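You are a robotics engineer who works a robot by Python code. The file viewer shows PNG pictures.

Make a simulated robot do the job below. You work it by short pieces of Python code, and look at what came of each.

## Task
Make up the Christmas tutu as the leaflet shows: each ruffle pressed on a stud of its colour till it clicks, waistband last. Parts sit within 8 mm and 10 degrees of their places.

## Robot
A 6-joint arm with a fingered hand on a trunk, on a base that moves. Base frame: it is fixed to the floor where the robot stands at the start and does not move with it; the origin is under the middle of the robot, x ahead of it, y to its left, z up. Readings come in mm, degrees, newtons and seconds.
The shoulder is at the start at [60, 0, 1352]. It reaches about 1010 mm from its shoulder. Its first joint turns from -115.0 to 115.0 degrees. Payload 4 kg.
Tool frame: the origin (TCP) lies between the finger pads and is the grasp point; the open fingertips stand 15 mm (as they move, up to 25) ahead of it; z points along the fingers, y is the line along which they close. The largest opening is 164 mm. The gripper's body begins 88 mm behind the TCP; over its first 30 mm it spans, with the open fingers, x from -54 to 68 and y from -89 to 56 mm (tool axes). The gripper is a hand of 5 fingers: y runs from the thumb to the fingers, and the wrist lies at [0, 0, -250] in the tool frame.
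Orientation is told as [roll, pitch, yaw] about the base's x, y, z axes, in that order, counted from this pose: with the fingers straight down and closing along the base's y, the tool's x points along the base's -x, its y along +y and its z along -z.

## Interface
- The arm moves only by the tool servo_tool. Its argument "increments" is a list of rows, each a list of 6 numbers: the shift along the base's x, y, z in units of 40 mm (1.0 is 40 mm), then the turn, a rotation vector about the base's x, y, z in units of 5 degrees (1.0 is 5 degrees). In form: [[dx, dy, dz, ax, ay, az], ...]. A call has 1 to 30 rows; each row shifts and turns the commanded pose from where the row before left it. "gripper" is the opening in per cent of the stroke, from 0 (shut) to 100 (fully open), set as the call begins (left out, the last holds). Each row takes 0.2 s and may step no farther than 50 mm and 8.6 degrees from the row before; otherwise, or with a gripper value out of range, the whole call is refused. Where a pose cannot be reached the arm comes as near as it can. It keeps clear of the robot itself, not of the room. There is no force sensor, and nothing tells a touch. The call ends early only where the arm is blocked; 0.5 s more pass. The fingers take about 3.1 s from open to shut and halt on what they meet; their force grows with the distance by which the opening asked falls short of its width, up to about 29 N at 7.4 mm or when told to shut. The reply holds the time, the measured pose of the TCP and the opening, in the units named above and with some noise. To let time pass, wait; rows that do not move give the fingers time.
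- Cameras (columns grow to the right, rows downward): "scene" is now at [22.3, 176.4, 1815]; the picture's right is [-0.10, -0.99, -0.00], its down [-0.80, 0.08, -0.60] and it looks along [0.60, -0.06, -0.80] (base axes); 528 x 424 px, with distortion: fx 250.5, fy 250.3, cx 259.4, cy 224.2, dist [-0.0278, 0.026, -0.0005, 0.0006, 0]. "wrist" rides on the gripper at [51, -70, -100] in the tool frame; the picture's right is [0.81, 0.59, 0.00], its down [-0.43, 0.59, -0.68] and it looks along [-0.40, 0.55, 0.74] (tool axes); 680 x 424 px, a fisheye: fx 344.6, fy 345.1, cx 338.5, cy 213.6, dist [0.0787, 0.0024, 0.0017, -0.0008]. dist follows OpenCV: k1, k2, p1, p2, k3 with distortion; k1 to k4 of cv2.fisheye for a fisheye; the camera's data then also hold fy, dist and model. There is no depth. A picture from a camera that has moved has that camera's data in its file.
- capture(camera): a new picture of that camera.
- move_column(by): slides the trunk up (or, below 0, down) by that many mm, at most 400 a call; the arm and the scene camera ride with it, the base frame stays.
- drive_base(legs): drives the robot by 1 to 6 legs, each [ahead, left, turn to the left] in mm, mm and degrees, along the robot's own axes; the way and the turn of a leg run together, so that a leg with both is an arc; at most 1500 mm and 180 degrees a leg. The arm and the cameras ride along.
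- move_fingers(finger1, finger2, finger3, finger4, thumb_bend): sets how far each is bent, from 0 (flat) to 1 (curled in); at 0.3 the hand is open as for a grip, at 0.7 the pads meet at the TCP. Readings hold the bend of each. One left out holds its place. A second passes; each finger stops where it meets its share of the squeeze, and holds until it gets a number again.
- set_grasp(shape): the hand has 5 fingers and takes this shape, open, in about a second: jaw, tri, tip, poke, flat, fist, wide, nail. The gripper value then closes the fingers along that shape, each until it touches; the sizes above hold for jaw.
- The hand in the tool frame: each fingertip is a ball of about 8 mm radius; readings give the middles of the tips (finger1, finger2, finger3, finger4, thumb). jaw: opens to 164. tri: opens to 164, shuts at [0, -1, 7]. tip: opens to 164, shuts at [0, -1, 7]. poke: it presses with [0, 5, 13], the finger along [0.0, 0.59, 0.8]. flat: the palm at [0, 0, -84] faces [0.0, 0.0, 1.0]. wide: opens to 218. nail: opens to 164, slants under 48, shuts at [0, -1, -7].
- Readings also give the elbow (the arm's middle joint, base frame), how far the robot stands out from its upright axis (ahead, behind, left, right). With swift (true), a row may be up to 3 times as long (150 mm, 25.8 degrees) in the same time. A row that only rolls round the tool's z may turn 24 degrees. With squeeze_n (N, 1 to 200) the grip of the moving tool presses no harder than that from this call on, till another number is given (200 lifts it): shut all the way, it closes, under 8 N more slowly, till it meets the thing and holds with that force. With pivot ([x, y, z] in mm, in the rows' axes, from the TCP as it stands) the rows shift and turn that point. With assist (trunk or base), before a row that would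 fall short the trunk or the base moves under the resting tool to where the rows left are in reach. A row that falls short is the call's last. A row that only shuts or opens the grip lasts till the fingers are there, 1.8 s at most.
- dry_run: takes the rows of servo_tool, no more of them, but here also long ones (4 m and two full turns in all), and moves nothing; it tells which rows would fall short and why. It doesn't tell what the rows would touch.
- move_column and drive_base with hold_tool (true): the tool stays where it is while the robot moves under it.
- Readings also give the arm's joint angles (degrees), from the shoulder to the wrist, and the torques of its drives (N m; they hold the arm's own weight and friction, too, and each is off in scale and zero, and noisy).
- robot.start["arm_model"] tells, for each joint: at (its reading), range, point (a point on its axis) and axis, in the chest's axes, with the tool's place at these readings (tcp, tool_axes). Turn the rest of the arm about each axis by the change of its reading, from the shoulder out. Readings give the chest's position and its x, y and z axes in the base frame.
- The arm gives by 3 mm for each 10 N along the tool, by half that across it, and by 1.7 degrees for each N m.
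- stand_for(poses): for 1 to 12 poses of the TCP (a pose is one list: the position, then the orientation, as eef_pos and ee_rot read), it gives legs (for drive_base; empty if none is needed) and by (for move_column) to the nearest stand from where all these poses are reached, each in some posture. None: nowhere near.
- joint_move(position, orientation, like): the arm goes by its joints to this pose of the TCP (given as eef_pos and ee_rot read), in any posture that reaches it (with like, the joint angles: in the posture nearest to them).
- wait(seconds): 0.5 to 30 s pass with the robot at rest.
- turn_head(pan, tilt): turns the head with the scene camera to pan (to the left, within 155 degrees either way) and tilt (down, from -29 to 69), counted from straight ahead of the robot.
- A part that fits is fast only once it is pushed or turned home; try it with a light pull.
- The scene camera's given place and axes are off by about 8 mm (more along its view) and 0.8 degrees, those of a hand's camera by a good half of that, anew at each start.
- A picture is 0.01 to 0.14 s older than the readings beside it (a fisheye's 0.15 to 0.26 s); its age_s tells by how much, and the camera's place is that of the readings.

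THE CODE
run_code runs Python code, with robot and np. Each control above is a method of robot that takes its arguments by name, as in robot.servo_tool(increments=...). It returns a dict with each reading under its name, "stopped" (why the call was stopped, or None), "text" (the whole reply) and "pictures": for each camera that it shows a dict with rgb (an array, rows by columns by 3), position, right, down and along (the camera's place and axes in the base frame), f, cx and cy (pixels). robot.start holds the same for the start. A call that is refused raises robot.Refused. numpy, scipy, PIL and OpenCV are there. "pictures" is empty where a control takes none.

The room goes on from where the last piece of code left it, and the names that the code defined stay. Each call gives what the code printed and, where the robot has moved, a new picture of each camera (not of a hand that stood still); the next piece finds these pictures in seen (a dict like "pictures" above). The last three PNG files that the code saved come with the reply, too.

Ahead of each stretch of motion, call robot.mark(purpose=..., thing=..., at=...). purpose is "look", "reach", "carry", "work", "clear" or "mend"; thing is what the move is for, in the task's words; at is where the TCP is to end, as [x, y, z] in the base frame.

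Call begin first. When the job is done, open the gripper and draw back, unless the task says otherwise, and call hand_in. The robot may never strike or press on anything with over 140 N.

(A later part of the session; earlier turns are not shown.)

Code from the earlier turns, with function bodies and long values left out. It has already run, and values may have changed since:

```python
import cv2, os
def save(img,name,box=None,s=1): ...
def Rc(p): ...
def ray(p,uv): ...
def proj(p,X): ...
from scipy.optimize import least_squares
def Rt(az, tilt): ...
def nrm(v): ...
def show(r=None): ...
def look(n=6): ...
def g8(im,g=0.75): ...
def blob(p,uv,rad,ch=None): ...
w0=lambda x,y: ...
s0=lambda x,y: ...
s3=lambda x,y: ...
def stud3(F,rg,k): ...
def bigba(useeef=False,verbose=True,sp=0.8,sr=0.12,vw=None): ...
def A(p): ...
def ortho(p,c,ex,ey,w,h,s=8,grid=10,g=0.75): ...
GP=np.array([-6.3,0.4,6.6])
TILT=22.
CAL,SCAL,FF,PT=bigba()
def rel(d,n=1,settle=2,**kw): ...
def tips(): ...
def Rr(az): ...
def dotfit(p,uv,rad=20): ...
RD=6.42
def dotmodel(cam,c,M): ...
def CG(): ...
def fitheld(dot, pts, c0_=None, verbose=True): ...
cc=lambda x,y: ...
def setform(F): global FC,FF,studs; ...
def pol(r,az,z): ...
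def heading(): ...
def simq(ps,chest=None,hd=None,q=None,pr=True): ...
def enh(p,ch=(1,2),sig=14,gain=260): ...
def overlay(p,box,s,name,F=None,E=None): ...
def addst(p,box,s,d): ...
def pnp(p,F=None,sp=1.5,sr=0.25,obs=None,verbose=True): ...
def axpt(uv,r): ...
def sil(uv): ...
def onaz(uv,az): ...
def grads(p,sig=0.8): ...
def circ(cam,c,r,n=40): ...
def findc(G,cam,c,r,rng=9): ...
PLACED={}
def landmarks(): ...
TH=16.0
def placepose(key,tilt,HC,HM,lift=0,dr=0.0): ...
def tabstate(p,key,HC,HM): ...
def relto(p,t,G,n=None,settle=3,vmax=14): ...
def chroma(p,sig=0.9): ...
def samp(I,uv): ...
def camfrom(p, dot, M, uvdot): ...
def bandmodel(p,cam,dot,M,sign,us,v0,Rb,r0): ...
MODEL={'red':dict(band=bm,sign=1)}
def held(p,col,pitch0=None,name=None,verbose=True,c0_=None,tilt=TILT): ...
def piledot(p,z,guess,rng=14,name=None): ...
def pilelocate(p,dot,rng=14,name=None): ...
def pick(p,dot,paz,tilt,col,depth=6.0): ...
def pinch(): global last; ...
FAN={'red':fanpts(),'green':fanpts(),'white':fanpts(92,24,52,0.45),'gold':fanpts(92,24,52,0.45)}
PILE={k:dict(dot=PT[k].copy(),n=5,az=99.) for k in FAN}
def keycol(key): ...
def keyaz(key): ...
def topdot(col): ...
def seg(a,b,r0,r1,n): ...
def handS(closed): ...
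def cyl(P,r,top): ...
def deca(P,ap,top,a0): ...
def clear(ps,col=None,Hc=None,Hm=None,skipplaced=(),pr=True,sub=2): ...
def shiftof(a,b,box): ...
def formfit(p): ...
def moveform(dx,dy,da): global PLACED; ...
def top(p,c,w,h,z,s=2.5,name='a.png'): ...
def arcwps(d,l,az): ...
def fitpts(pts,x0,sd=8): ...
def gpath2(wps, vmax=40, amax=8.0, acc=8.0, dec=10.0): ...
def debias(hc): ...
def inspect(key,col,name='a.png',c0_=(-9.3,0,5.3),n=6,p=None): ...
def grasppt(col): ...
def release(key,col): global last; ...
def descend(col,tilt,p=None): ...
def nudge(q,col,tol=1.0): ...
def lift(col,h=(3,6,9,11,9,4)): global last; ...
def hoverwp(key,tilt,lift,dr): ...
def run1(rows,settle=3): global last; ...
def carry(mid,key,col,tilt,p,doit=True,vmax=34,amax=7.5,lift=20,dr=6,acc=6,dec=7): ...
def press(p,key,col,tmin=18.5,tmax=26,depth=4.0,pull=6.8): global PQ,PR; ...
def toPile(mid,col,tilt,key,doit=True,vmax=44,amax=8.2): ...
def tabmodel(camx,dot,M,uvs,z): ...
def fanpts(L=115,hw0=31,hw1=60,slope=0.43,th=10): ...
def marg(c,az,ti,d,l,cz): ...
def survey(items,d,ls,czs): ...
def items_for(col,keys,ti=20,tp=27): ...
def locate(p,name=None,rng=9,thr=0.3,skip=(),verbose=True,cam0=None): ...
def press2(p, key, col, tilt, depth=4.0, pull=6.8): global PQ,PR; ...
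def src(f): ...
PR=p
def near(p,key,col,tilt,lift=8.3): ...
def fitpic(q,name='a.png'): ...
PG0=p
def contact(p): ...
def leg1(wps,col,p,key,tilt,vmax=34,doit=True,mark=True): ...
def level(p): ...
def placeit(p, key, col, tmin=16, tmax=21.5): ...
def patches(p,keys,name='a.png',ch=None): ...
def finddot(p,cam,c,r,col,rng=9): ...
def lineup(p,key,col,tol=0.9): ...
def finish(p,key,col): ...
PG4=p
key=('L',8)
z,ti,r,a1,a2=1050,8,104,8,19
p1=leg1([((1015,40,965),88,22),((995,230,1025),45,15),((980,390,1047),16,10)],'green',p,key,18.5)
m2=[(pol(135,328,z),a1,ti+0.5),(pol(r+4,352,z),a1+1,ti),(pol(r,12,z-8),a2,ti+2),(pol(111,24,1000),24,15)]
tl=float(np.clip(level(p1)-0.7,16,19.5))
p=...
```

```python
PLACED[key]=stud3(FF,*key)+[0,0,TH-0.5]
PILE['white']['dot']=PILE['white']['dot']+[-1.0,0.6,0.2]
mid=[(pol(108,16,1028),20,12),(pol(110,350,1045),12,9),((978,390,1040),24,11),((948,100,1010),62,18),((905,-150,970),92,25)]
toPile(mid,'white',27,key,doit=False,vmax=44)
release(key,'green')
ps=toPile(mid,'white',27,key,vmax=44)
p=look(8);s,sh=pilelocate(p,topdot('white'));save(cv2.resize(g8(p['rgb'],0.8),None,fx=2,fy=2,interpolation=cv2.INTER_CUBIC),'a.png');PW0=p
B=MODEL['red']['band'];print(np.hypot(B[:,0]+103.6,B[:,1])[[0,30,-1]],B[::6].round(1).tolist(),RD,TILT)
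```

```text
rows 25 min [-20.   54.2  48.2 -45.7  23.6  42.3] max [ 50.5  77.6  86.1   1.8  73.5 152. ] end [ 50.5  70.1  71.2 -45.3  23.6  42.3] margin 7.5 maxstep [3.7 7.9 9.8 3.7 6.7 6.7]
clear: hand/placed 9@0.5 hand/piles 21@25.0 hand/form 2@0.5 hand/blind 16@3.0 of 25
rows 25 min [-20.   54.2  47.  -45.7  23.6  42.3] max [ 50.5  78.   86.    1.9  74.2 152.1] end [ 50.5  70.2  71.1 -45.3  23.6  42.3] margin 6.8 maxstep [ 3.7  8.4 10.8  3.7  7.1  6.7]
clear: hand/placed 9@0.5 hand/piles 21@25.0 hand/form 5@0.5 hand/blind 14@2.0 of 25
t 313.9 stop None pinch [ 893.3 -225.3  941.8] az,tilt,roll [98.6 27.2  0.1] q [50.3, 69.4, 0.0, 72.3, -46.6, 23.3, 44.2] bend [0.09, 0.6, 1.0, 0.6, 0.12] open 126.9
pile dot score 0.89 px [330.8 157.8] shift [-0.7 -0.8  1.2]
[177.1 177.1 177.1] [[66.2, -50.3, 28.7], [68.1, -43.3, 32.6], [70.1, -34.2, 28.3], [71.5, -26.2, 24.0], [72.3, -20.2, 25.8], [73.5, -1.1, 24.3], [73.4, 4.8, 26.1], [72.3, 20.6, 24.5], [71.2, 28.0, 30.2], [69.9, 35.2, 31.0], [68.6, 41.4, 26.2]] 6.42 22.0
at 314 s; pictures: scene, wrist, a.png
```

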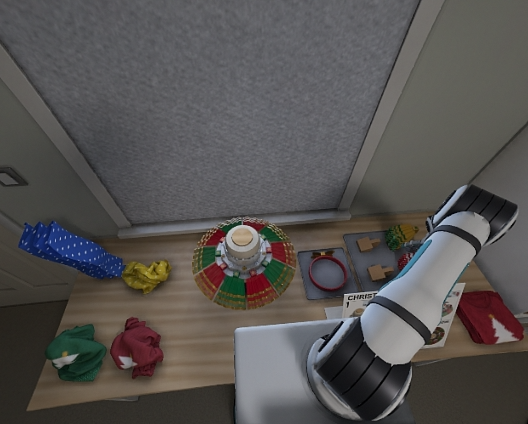

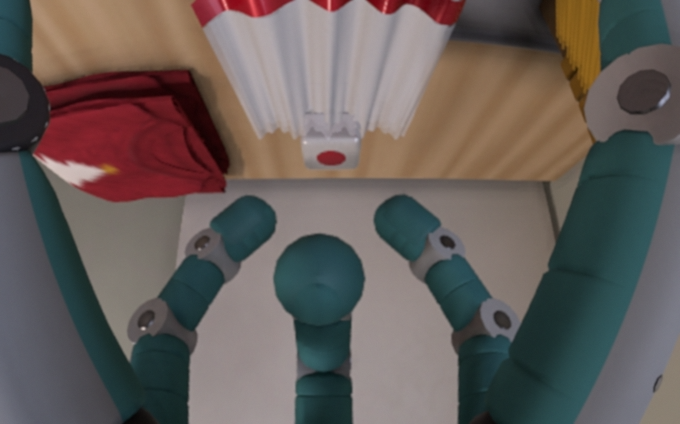

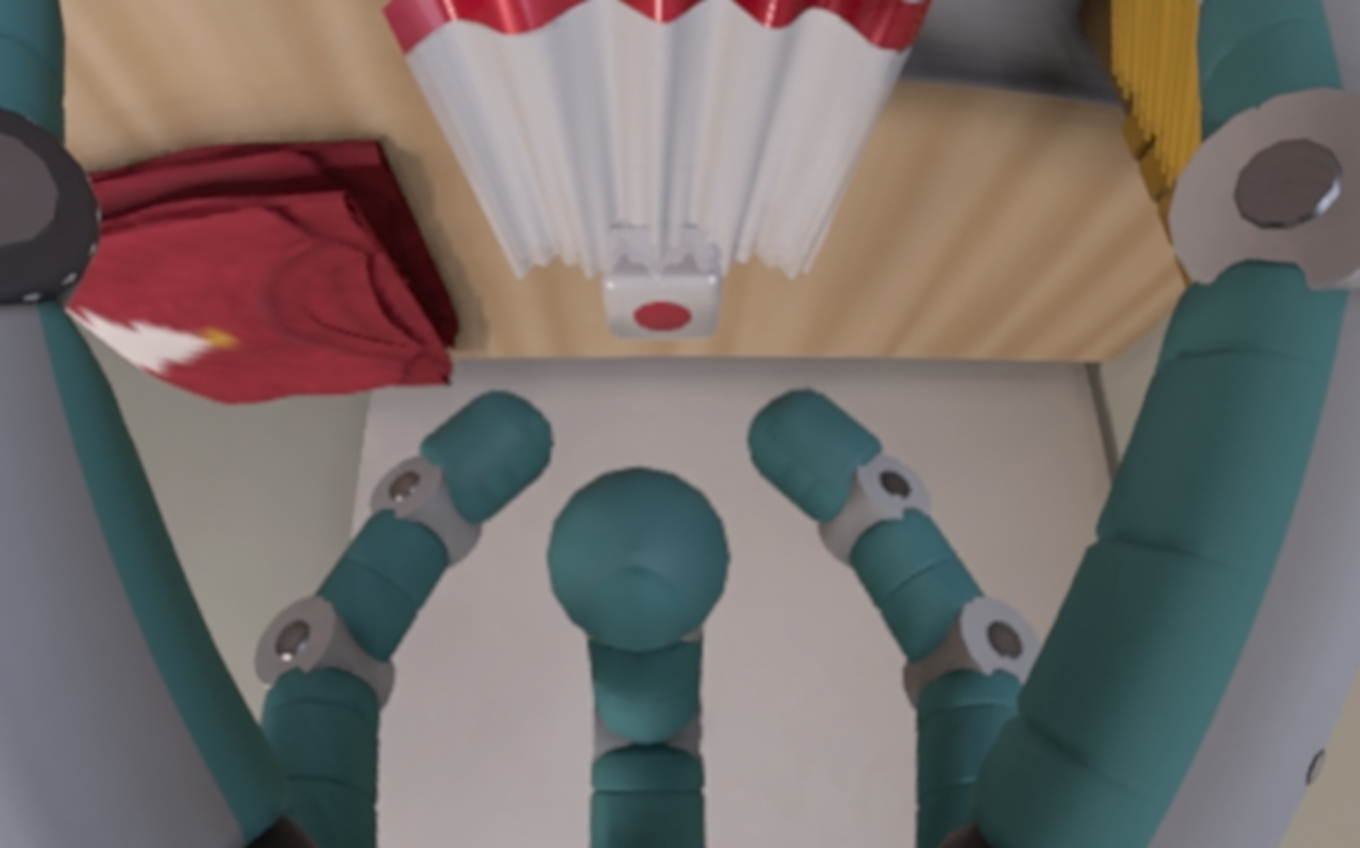

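```python
G=Rt(99,27);relto(p,grasppt('white')-G@GP,G,n=3,settle=3)
PW1=look(10);show();save(cv2.resize(g8(PW1['rgb'],0.8),None,fx=2,fy=2,interpolation=cv2.INTER_CUBIC),'a.png')
print(pilelocate(PW1,topdot('white')))
```

```text
t 315.2 stop None pinch [ 894.1 -220.6  911.2] az,tilt,roll [99.  27.1  0. ] q [50.1, 73.3, 0.0, 69.6, -48.4, 22.4, 45.9] bend [0.09, 0.6, 1.0, 0.6, 0.12] open 126.9
pile dot score 0.74 px [325.4 227.4] shift [-0.5 -0.6  1.5]
(np.float64(0.7366756416531651), array([-0.5, -0.6,  1.5]))
at 315 s; pictures: scene, wrist, a.png
```

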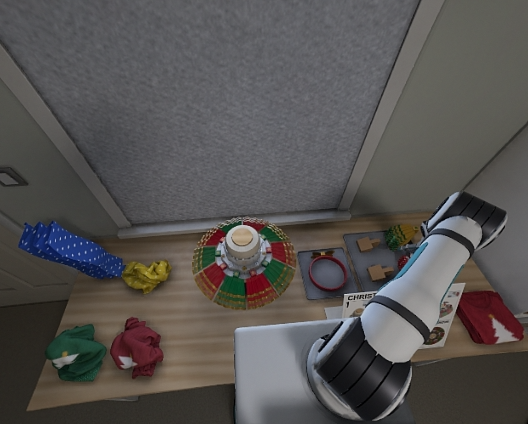

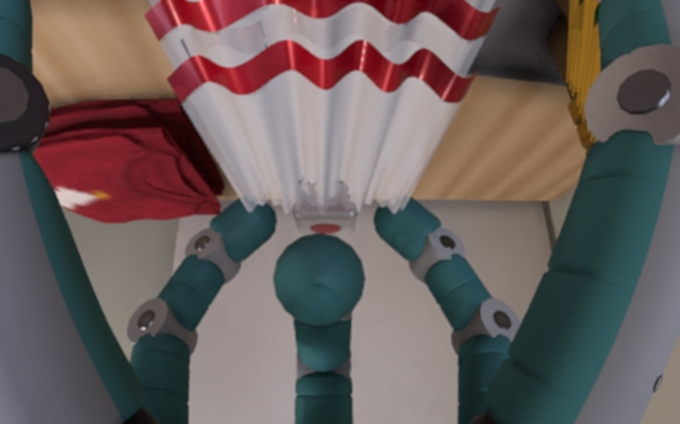

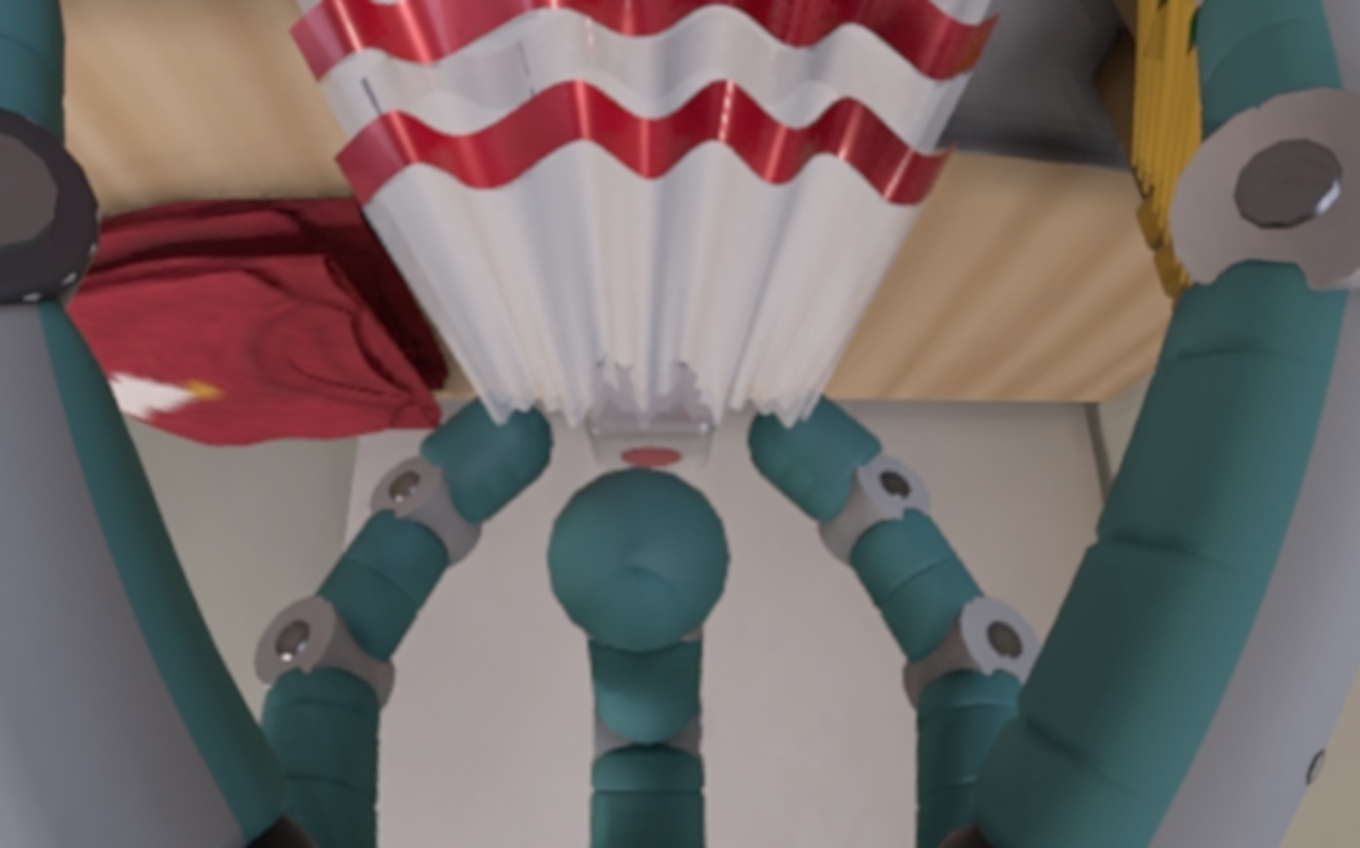

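```python
from scipy.special import erf
def lin(a): a=a.astype(np.float32)/255;return np.where(a<0.04045,a/12.92,((a+0.055)/1.055)**2.4)
def ellfit(p,u0,a0,b0,mode='lin',mask=None):
    x0,y0=int(round(u0[0])),int(round(u0[1]));W=int(a0+5);H=int(b0+3)
    ys,xs=np.mgrid[y0-H:y0+H+1,x0-W:x0+W+1];I=p['rgb'][ys,xs];I=lin(I) if mode=='lin' else I.astype(np.float32)/255
    ok=((xs-u0[0])/(a0+4.5))**2+((ys-u0[1])/(b0+3))**2<1
    ss=3;Y,X=np.mgrid[0:(2*H+1)*ss,0:(2*W+1)*ss];X=(X+.5)/ss-.5+x0-W;Y=(Y+.5)/ss-.5+y0-H
    def f(x):
        c,s=np.cos(x[4]),np.sin(x[4]);a=((X-x[0])*c+(Y-x[1])*s);b=(-(X-x[0])*s+(Y-x[1])*c)
        r=np.sqrt((a/x[2])**2+(b/x[3])**2)+1e-9;g=np.sqrt((a/x[2]**2)**2+(b/x[3]**2)**2)/r+1e-9
        al=np.clip(0.5-(r-1)/g*ss,0,1);al=cv2.GaussianBlur(al,(0,0),abs(x[5])*ss+.01);al=cv2.resize(al,(2*W+1,2*H+1),interpolation=cv2.INTER_AREA)[ok]
        dx=(xs[ok]-x0)/W;dy=(ys[ok]-y0)/H;Bm=np.c_[al,1-al,al*dx,(1-al)*dx,(1-al)*dy,al*dy]
        co=np.linalg.lstsq(Bm,I[ok],rcond=None)[0];return ((Bm@co-I[ok])/np.linalg.norm(co[0]-co[1])).ravel()
    s=least_squares(f,[u0[0],u0[1],a0,b0,0,0.8],diff_step=None,x_scale=[1,1,1,1,.05,.3],jac='3-point',loss='soft_l1',f_scale=0.05)
    x=s.x;e=np.array([np.cos(x[4]),np.sin(x[4])])*x[2];c=CG();v=ray(c,np.array([x[:2]-e,x[:2]+e]));ang=np.arccos(v[0]@v[1])
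    return x,ang,np.sqrt(np.mean(s.fun**2))
cg=CG()['position']
for nm,pp_,u,a,b in [('green seated',PR,(324,216.3),16,7.5),('green pressed',PQ,(323.5,222.6),16,7.5),('green p1',p1,(323.8,219.1),16,7.5),('green PG4',PG4,(323.9,215.8),16,7),('green hover',PG0,(320.5,157.8),14.5,8),('white hover',PW0,(330.8,157.8),14.5,7.5),('white down',PW1,(325.4,227.6),15.5,4.8)]:
    for mode in ('lin','srgb'):
        x,ang,rms=ellfit(pp_,u,a,b,mode);dist=RD/np.tan(ang/2)
        ref=np.linalg.norm(pp_['hx'][:3]-cg) if 'hx' in pp_ else np.linalg.norm(pp_['cam']['position']-(PILE['white']['dot'] if 'white' in nm else np.array([1024,-52.7,918.1])))
        print(nm,mode,np.round(x,2).tolist(),'dist %.1f ref %.1f rms %.3f'%(dist,ref,rms))
```

```text
green seated lin [323.74, 216.07, 15.02, 7.79, 0.02, 1.31] dist 147.3 ref 137.5 rms 0.051
green seated srgb [323.74, 216.04, 15.6, 8.3, 0.02, 1.47] dist 141.8 ref 137.5 rms 0.053
green pressed lin [323.23, 222.63, 14.93, 7.14, 0.0, 1.22] dist 148.2 ref 137.0 rms 0.028
green pressed srgb [323.29, 222.59, 15.45, 7.61, 0.0, 1.34] dist 143.2 ref 137.0 rms 0.032
green p1 lin [323.56, 219.3, 15.15, 7.14, 0.02, 1.24] dist 146.1 ref 136.6 rms 0.025
green p1 srgb [323.56, 219.27, 15.59, 7.62, 0.02, 1.37] dist 141.9 ref 136.6 rms 0.030
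green PG4 lin [323.83, 215.87, 14.96, 6.65, 0.02, 1.27] dist 147.9 ref 137.5 rms 0.054
green PG4 srgb [326.55, 215.97, 177.56, 10.27, -0.0, 12.37] dist 11.6 ref 137.5 rms 0.000
green hover lin [320.66, 157.66, 14.29, 7.46, 0.06, 1.13] dist 155.8 ref 146.3 rms 0.035
green hover srgb [320.66, 157.6, 14.79, 7.84, 0.05, 1.25] dist 150.6 ref 146.3 rms 0.034
white hover lin [330.81, 157.74, 14.96, 7.69, 0.0, 0.96] dist 148.8 ref 145.1 rms 0.033
white hover srgb [330.8, 157.77, 14.5, 7.31, 0.01, 1.04] dist 153.5 ref 145.1 rms 0.024
white down lin [324.99, 228.0, 1102.38, 7.5, -0.0, 10.68] dist 4.4 ref 136.0 rms 0.000
white down srgb [250.5, 228.51, 6.29, 0.0, -0.0, 8.79] dist 357.0 ref 136.0 rms 0.000
at 315 s; pictures: none, as the robot has not moved
```

```python
def buildmodel(col,P0,P1,sign,us,v0,vmin,us0,v00,r0=85.5,dotuv=None):
    dot=topdot(col);M=Rr(PILE[col]['az'])@np.diag([1,-1,-1.]) if False else Rr(PILE[col]['az'])
    def edge(p,us,v0,vmin):
        I=chroma(p)*sign;pts=[]
        for u in us:
            c=I[:v0,u-1:u+2].mean(1);g=c[:-2]-c[2:];g[:vmin]=0
            k=np.nonzero((g[1:-1]>0.4*g.max())&(g[1:-1]>=g[:-2])&(g[1:-1]>=g[2:]))[0]
            if len(k)==0 or g.max()<0.1: continue
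            k=k[-1]+1
            if k<3: continue
            pts.append((u,k+1+0.5*(g[k-1]-g[k+1])/(g[k-1]-2*g[k]+g[k+1])))
        return np.array(pts)
    e1=edge(P1,us,v0,vmin);e0=edge(P0,us0,v00,0);c1=P1['cam'];c0=P0['cam']
    def band(Rb):
        out=[]
        for uv in e1:
            o=M.T@(c1['position']-dot)+[r0,0,0];v=M.T@ray(c1,uv)[0]
            a=v[:2]@v[:2];b=2*o[:2]@v[:2];c_=o[:2]@o[:2]-Rb*Rb;t=(-b-np.sqrt(b*b-4*a*c_))/2/a;out.append(o+t*v-[r0,0,0])
        return np.array(out)
    def f(x):
        uv=proj(c0,dot+band(x[0])@M.T);o=np.argsort(uv[:,0]);return np.interp(e0[:,0]+x[1],uv[o,0],uv[o,1])-e0[:,1]
    s=least_squares(f,[r0+55,0],loss='soft_l1');print('Rb',s.x,'res',np.round(s.fun[::4],1))
    return band(s.x[0]),e1,e0
print(Rr(0))
Bw_,e1,e0=buildmodel('white',PW0,PW1,-1,np.arange(188,456,4),112,60,np.arange(208,450,3),34)
print(Bw_[::3].round(1).tolist())
im=cv2.resize(g8(PW1['rgb'],0.8)[0:130,150:500],None,fx=4,fy=4,interpolation=cv2.INTER_CUBIC);im0=cv2.resize(g8(PW0['rgb'],0.8)[0:60,150:500],None,fx=4,fy=4,interpolation=cv2.INTER_CUBIC)
for u in e1: cv2.circle(im,tuple(int(round(v)) for v in (u-[150,0]+.5)*4-.5),2,(0,255,255),-1)
for u in proj(PW0['cam'],topdot('white')+Bw_@Rr(99).T): cv2.circle(im0,tuple(int(round(v)) for v in (u-[150,0]+.5)*4-.5),2,(0,255,255),-1)
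save(np.vstack([im,im0]),'a.png')
```

```text
[[ 1.  0. -0.]
 [ 0. -1. -0.]
 [ 0.  0. -1.]]
Rb [144.5  -0.5] res [ 0.5  1.1  0.4 -0.5 -0.9 -0.2  0.1 -1.2 -0.6  0.6 -0.5  0.3  1.6  1.3  0.3]
[[53.3, -40.0, 23.1], [54.3, -36.5, 25.9], [55.3, -32.5, 26.2], [56.2, -28.0, 23.1], [57.0, -23.8, 19.5], [57.6, -20.3, 19.0], [58.0, -17.1, 20.6], [58.3, -14.0, 23.6], [58.6, -10.8, 25.8], [58.8, -7.5, 25.8], [58.9, -4.1, 22.6], [59.0, -0.8, 19.2], [59.0, 2.4, 19.7], [58.9, 5.6, 24.0], [58.7, 8.9, 26.3], [58.5, 12.2, 24.3], [58.2, 15.2, 20.1], [57.8, 18.5, 19.6], [57.2, 22.4, 24.6], [56.6, 26.2, 26.6], [55.9, 29.6, 24.4], [55.2, 32.8, 20.9], [54.3, 36.5, 19.8]]
at 315 s; pictures: a.png
```

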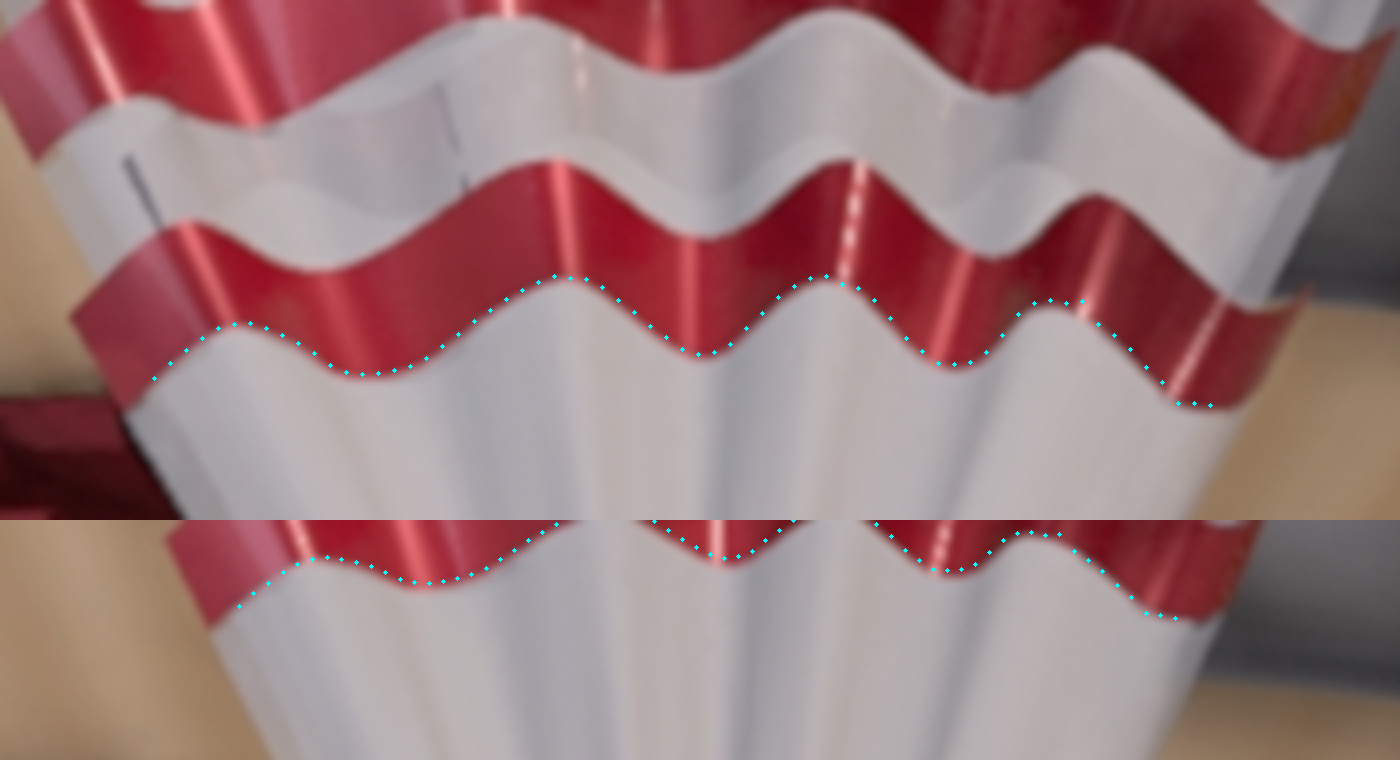

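```python
from scipy.ndimage import gaussian_filter1d
Bs=Bw_.copy();Bs[:,2]=gaussian_filter1d(Bs[:,2],0.5,mode='nearest')
MODEL['white']={'band':Bs,'sign':-1}
prior=PW1['Rg'].T@(topdot('white')-PW1['tg']);print('prior dot in G',prior)
hc,hm=held(PW1,'white',c0_=[-10.5,0.4,3.5]);fitpic(PW1)
print('dist fit %.1f prior %.1f'%(np.linalg.norm(hc-cg),np.linalg.norm(prior-cg)),'g',hm.T@(GP-prior),hm.T@(GP-debias(hc)))
# the same dot seen from the green pile
for nm,P_ in (('PG0',PG0),('PG4',PG4)):
    print(nm,proj(P_.get('cam',A(P_)),topdot('white')))
```

```text
prior dot in G [-12.1   0.4   3.1]
held dot [-12.2   0.2   2.3] roll,pitch,yaw [0.2 4.4 0.4] {'dot': 32, 'band': 67, 'rms': 0.94, 'sc': 0.62} px [325.  228.8]
dist fit 135.5 prior 136.0 g [3.7 0.  5.7] [2.4 0.2 6.7]
PG0 [[153.  246.9]]
PG4 [[155.2 287.4]]
at 315 s; pictures: a.png
```

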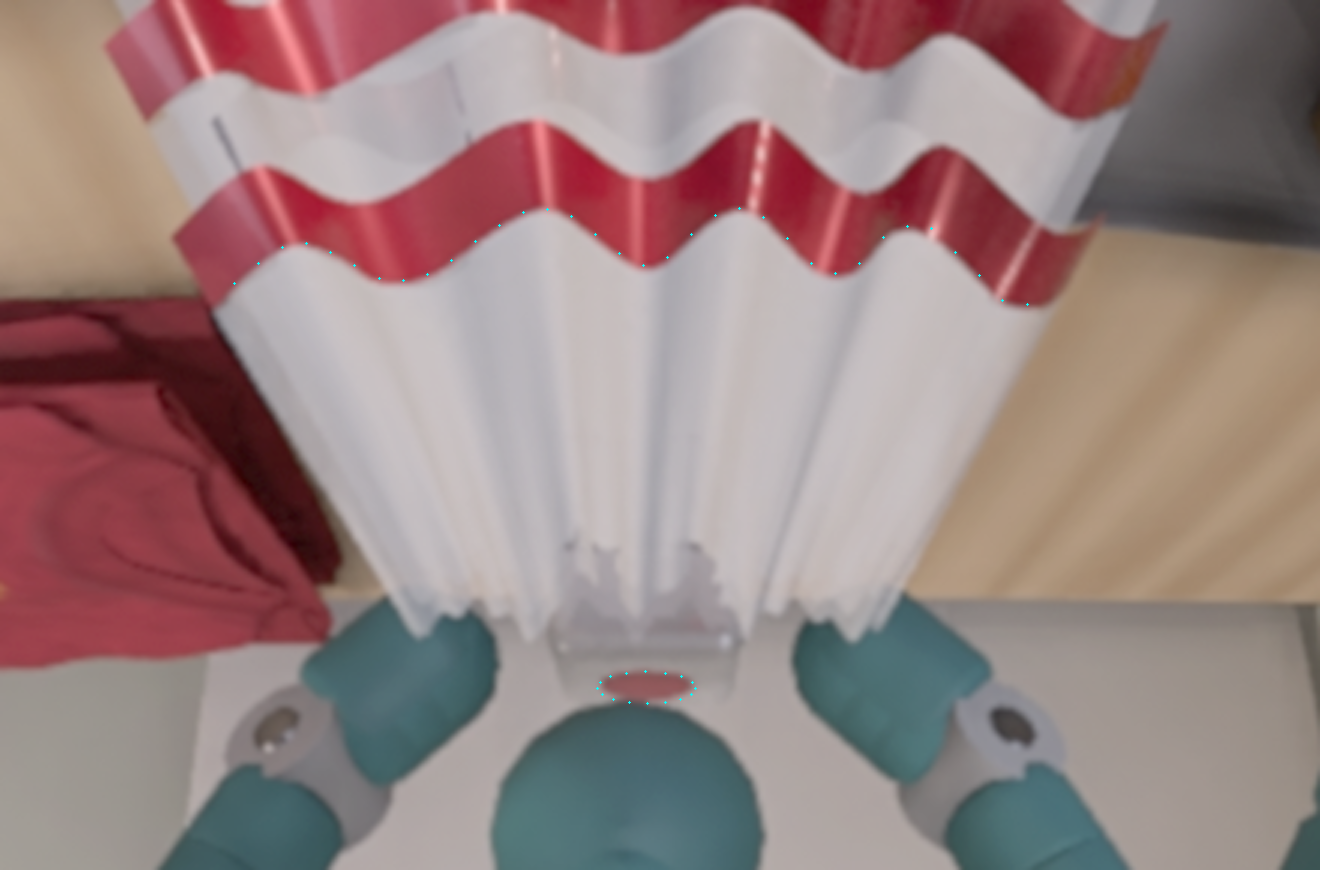

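```python
def recam(P,dot,uv):
    c=dict(P['cam']);v=ray(c,np.array(uv,float))[0];d=dot-c['position'];c['position']=c['position']+(d-v*(d@v));P['cam']=c
    P['Rg']=Rc(c)@Rc(CG()).T;P['tg']=c['position']-P['Rg']@CG()['position']
recam(PW1,topdot('white'),(325.1,228.2))
Bw_,e1,e0=buildmodel('white',PW0,PW1,-1,np.arange(188,456,4),112,60,np.arange(208,450,3),34)
Bs=Bw_.copy();Bs[:,2]=gaussian_filter1d(Bs[:,2],0.5,mode='nearest');MODEL['white']={'band':Bs,'sign':-1}
DEB={'red':1.0,'green':1.0,'white':0.0,'gold':0.0};held0=held
def held(p,col,**kw):
    global CURCOL
    CURCOL=col;return held0(p,col,**kw)
def debias(hc):
    cg=CG()['position'];return hc+DEB[CURCOL]*nrm(cg-hc)
hc,hm=held(PW1,'white',c0_=[-11.5,0.4,3]);PW1['g']=hm.T@(GP-debias(hc));print(PW1['g'],np.linalg.norm(hc-cg))
nudge(PW1,'white')
p=lift('white');contact(p);fitpic(p);show()
```

```text
Rb [143.7  -0.2] res [ 0.5  1.1  0.4 -0.5 -1.  -0.2  0.1 -1.3 -0.6  0.5 -0.5  0.4  1.6  1.2  0.4]
held dot [-12.4   0.1   2.6] roll,pitch,yaw [0.2 4.8 0.3] {'dot': 32, 'band': 67, 'rms': 0.92, 'sc': 0.63} px [324.8 228.8]
[3.6 0.3 6.3] 135.79413218779715
pinch [[-4.9, 17.6, 10.7], [-4.9, -17.7, 11.2]] [0.09, 0.63, 1.0, 0.63, 0.12]
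held dot [-10.4  -0.7   5.5] roll,pitch,yaw [-0.4  2.9 -2.3] {'dot': 32, 'band': 67, 'rms': 0.99, 'sc': 0.64} px [322.9 220. ]
fingertip middles on the tab: out 2.6 side 0.7 down 7.6; level at tilt 24.9
t 318.8 stop None pinch [ 896.2 -221.3  953.8] az,tilt,roll [98.9 27.   0.1] q [50.0, 67.6, 0.0, 73.8, -45.8, 23.5, 43.3] bend [0.09, 0.64, 1.0, 0.63, 0.12] open 126.9
at 319 s; pictures: scene, wrist, a.png
```

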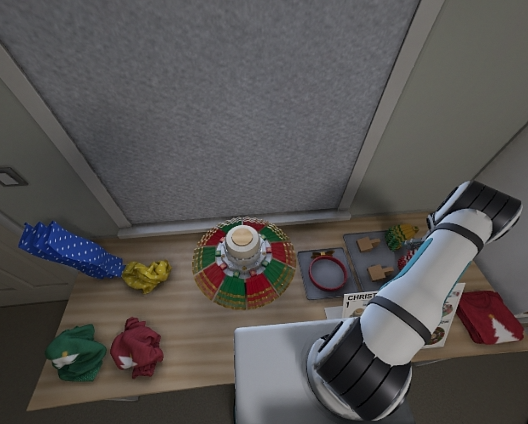

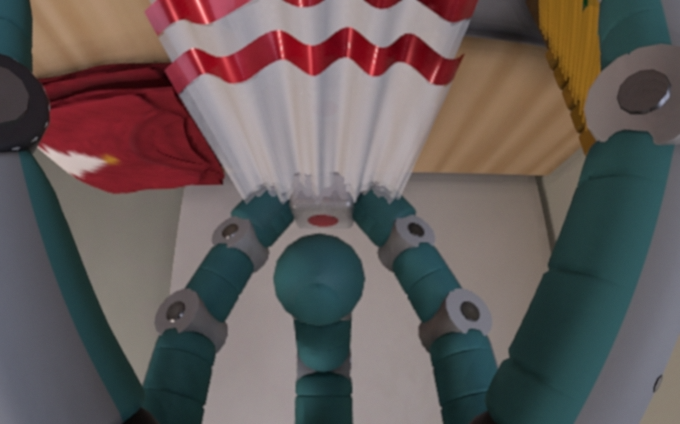

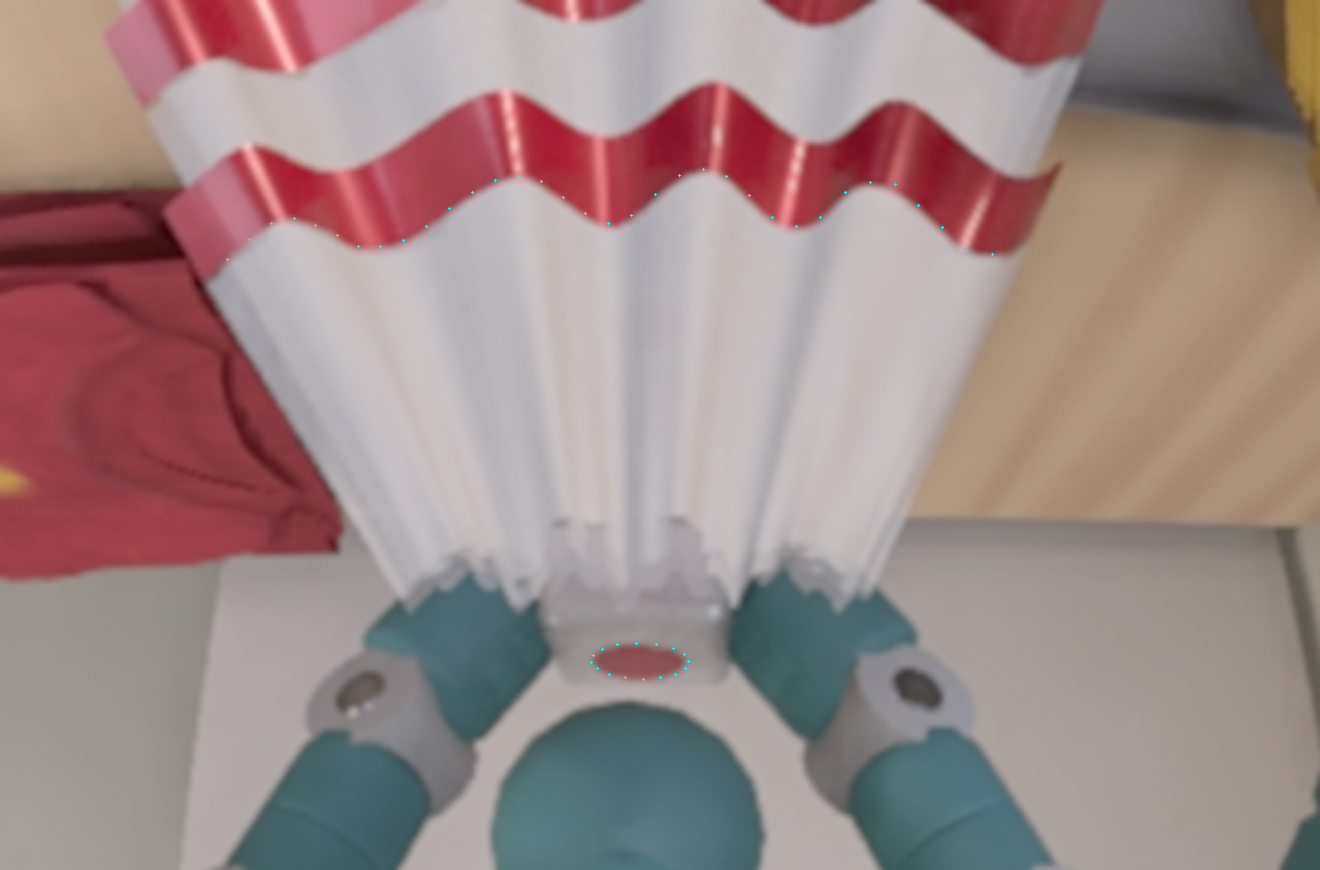

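```python
key=('U',1)
print(FAN['white'].max(0),FAN['white'].min(0))
for ti in (19,21,23,25):
    t,G=placepose(key,ti,p['hc'],p['hm'],0,0);P=t+handS(True)[:,:3]@G.T;r_=handS(True)[:,3]
    print(ti,'seat clearance torso %.1f collar %.1f tier %.1f'%((cyl(P,63.5,1056)-r_).min(),(deca(P,72.6,1012,FF[4]+18)-r_).min(),(deca(P,90.7,972,FF[4])-r_).min()))
mid=[((900,-130,1015),103,25),((868,150,1062),118,22),((778,430,1078),135,21),((752,570,1062),147,22),(pol(108,152,1032),151,23.5)]
carry(mid,key,'white',24,p,doit=False,lift=18,dr=5,vmax=37)
```

```text
[92.  50.  49.7] [-11.  -50.    0.5]
19 seat clearance torso 4.0 collar 6.0 tier 1.6
21 seat clearance torso 6.0 collar 6.0 tier 1.6
23 seat clearance torso 8.1 collar 6.1 tier 1.5
25 seat clearance torso 10.2 collar 6.1 tier 1.5
rows 31 min [-46.   23.3  73.7 -63.8  19.3  43. ] max [ 49.7  67.6 137.4 -45.4  29.9  99.2] end [-44.3  43.5 116.9 -58.3  28.1  99.2] margin 9.6 maxstep [5.8 3.8 5.3 3.2 1.1 3.7]
clear: hand/placed 35@31.0 hand/form 11@31.0 ruffle/placed 29@31.0 ruffle/piles 38@0.5 ruffle/form 6@31.0 of 31
PATH NOT OK
at 319 s; pictures: none, as the robot has not moved
```

```python
p=carry(mid,key,'white',24,p,lift=18,dr=5,vmax=39,acc=6.5,dec=7.5)
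if p is not None: contact(p)
```

```text
rows 30 min [-46.   23.3  73.7 -63.9  19.2  43. ] max [ 49.7  67.6 137.4 -45.4  30.   99.2] end [-44.3  43.5 116.9 -58.3  28.1  99.2] margin 9.6 maxstep [6.  3.9 5.5 3.3 1.1 3.9]
clear: hand/placed 35@30.0 hand/form 11@30.0 ruffle/placed 29@30.0 ruffle/piles 38@0.5 ruffle/form 6@30.0 of 30
t 326.2 stop None pinch [ 775.3  617.4 1005.4] az,tilt,roll [151.4  23.7   0.1] q [-44.1, 42.7, 0.0, 117.7, -58.3, 27.8, 99.1] bend [0.09, 0.64, 1.0, 0.63, 0.12] open 126.9
loc [0.22, 0.09, 1.88, 0.02, -0.01, 0.19] L0:0.85[0.0, 0.1] L3:0.86[-0.0, 0.2] U0:0.82[0.0, -1.0]
held dot [-10.   -0.6   5. ] roll,pitch,yaw [-0.3  1.7 -2.3] {'dot': 32, 'band': 67, 'rms': 1.22, 'sc': 0.75} px [322.9 220.1]
tab underside: out 4.3 side -0.1 up 18.8 | middle out 4.3 side -0.1 | roll,pitch,yaw [-0.3 -0.1 -2.2]
fingertip middles on the tab: out 2.2 side 0.7 down 7.9; level at tilt 23.7
at 326 s; pictures: scene, wrist, a.png
```

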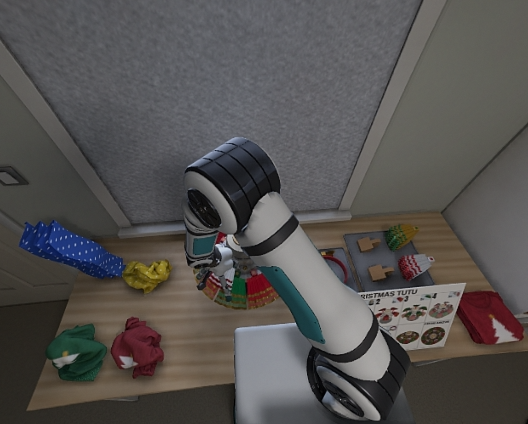

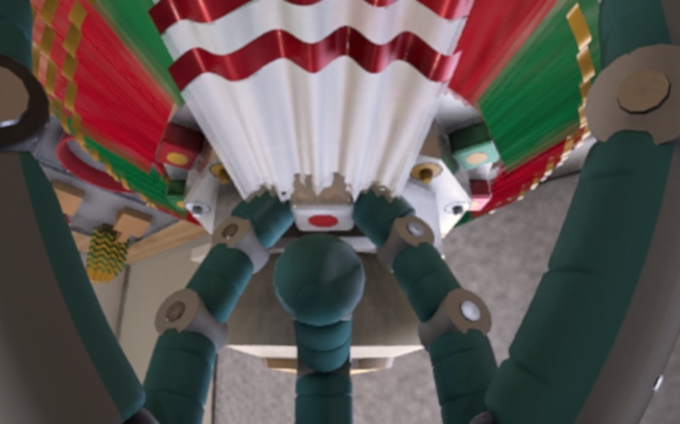

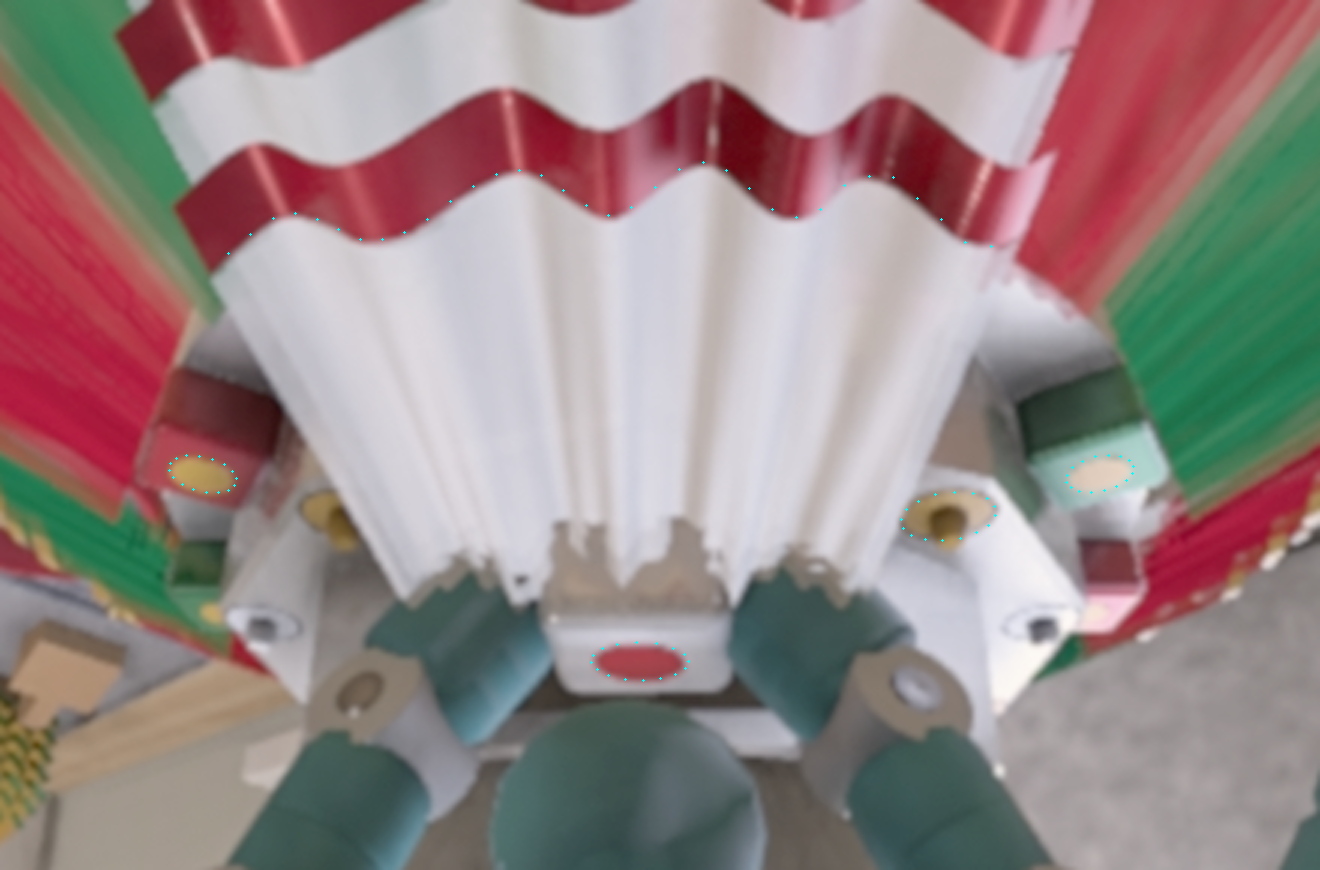

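```python
def IW(p): return cv2.GaussianBlur(p['rgb'].astype(np.float32)@np.array([0.6,-1,0],np.float32),(0,0),0.8)/90
exec(src(held0).replace("def held(","def held1(").replace("I=chroma(p)*md['sign']","I=md['I'](p) if 'I' in md else chroma(p)*md['sign']"))
held0_old=held0;held0=held1
BM_SRC=src(buildmodel).replace("I=chroma(p)*sign","I=sign(p)");exec(BM_SRC)
Bw_,e1,e0=buildmodel('white',PW0,PW1,IW,np.arange(188,456,4),112,60,np.arange(208,450,3),34) if False else (None,None,None)
PILE['white']['n']+=1
Bw_,e1,e0=buildmodel('white',PW0,PW1,IW,np.arange(188,456,4),112,60,np.arange(208,450,3),34)
PILE['white']['n']-=1
MODEL['white']={'band':Bw_.copy(),'sign':-1,'I':IW}
hc,hm=held(PW1,'white',c0_=[-11.5,0.4,3]);print(np.linalg.norm(hc-cg))
p=inspect(key,'white','a.png',c0_=(-10.2,-0.6,5.2),p=p);contact(p)
patches(p,[('L',3),('U',2),('U',0),('L',0)],'b.png')
```

```text
Rb [143.5  -0.1] res [ 0.7  1.3  0.2 -0.5 -0.7 -0.2 -0.1 -1.2 -0.9 -0.2 -0.5 -0.1  0.3  1.   1.   1. ]
held dot [-12.3   0.2   2.9] roll,pitch,yaw [-0.   5.1  0.2] {'dot': 32, 'band': 67, 'rms': 0.53, 'sc': 0.58} px [325.1 228.1]
136.01625605171503
loc [0.22, 0.09, 1.88, 0.02, -0.01, 0.19] L0:0.85[0.0, 0.1] L3:0.86[-0.0, 0.2] U0:0.82[0.0, -1.0]
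held dot [-10.2  -0.7   5.1] roll,pitch,yaw [-0.1  1.1 -2.3] {'dot': 32, 'band': 67, 'rms': 0.73, 'sc': 0.81} px [322.8 220.5]
tab underside: out 3.9 side -0.1 up 18.8 | middle out 4.0 side -0.2 | roll,pitch,yaw [-0.2 -0.6 -2.3]
fingertip middles on the tab: out 2.5 side 0.8 down 7.9; level at tilt 23.1
at 326 s; pictures: a.png, b.png
```

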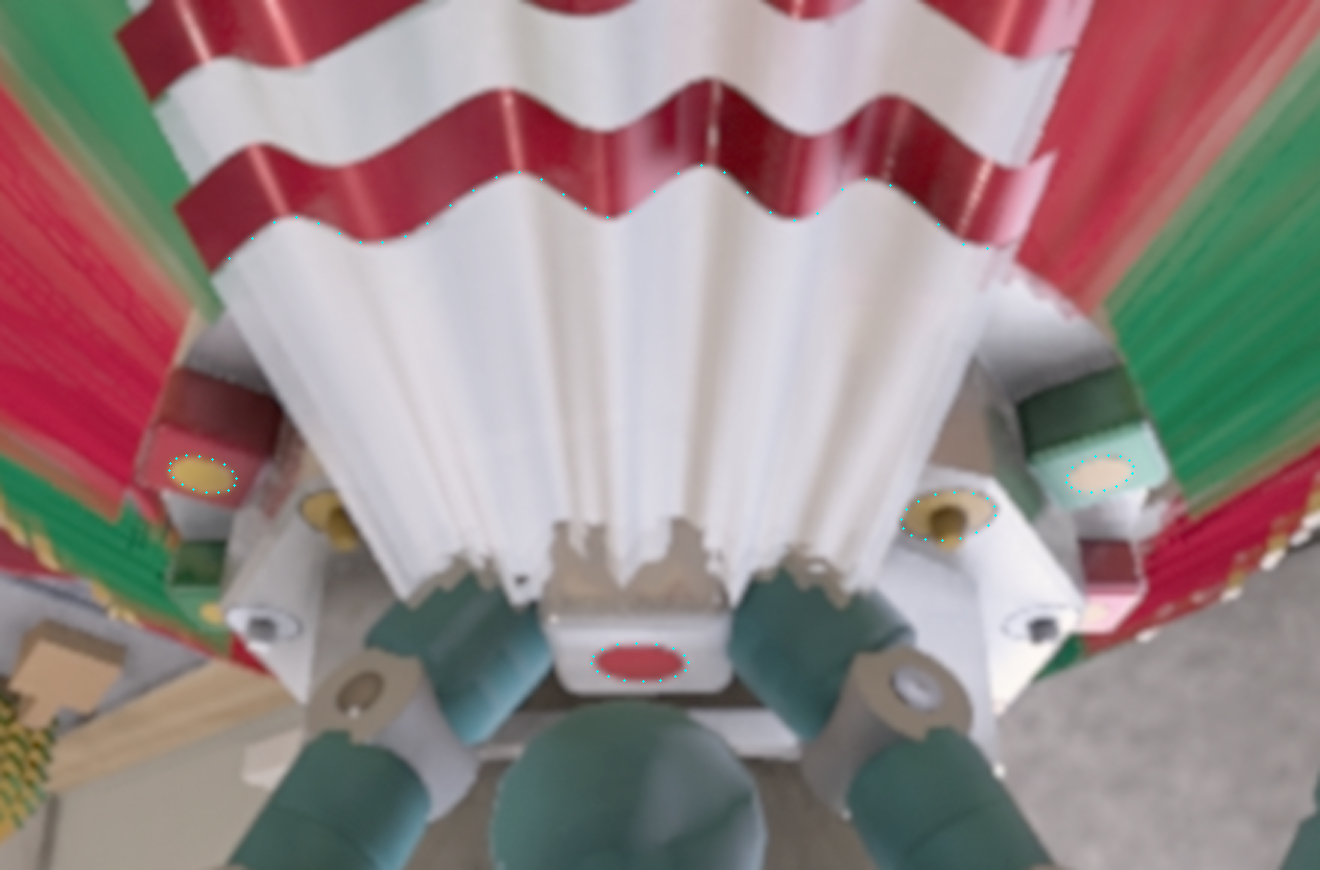

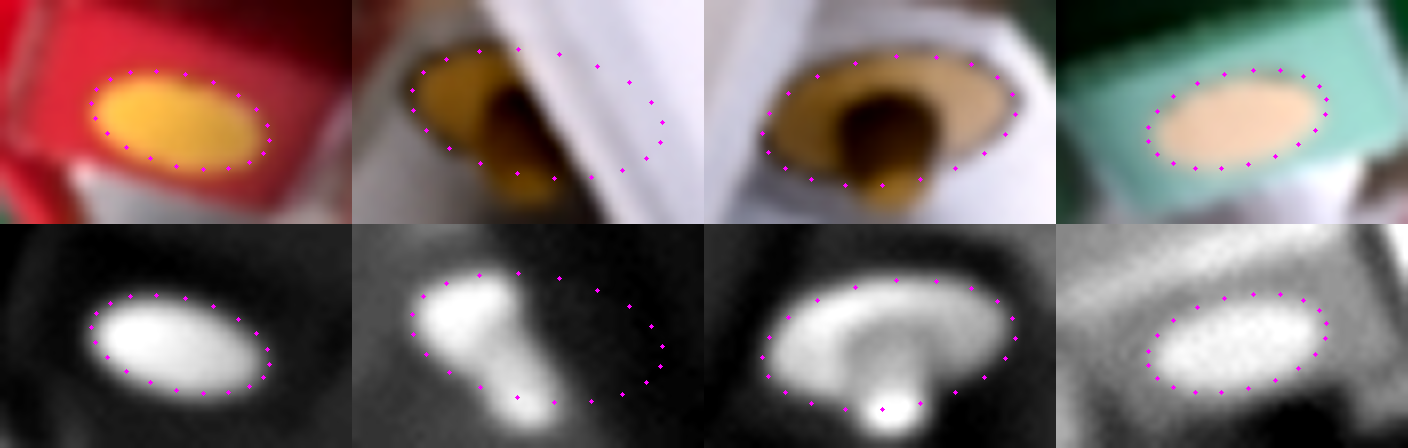

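```python
p=near(p,key,'white',23.2);show()
```

```text
loc [1.08, 0.15, 0.95, 0.04, -0.04, 0.14] L0:0.85[0.1, 0.2] L3:0.86[0.2, 0.5] U0:0.82[0.0, -0.9] U2:0.85[-0.3, -0.1]
held dot [-10.3  -0.7   5.1] roll,pitch,yaw [-0.1  1.1 -2.3] {'dot': 32, 'band': 67, 'rms': 0.71, 'sc': 0.79} px [322.8 220.4]
tab underside: out -1.3 side 0.4 up 8.0 | middle out -1.3 side 0.5 | roll,pitch,yaw [ 0.3 -0.3 -0.4]
t 327.3 stop None pinch [780.3 616.9 994.8] az,tilt,roll [149.6  23.2  -0.4] q [-43.4, 44.6, 0.0, 115.9, -56.6, 28.0, 98.5] bend [0.09, 0.64, 1.0, 0.63, 0.12] open 126.9
at 327 s; pictures: scene, wrist, a.png
```

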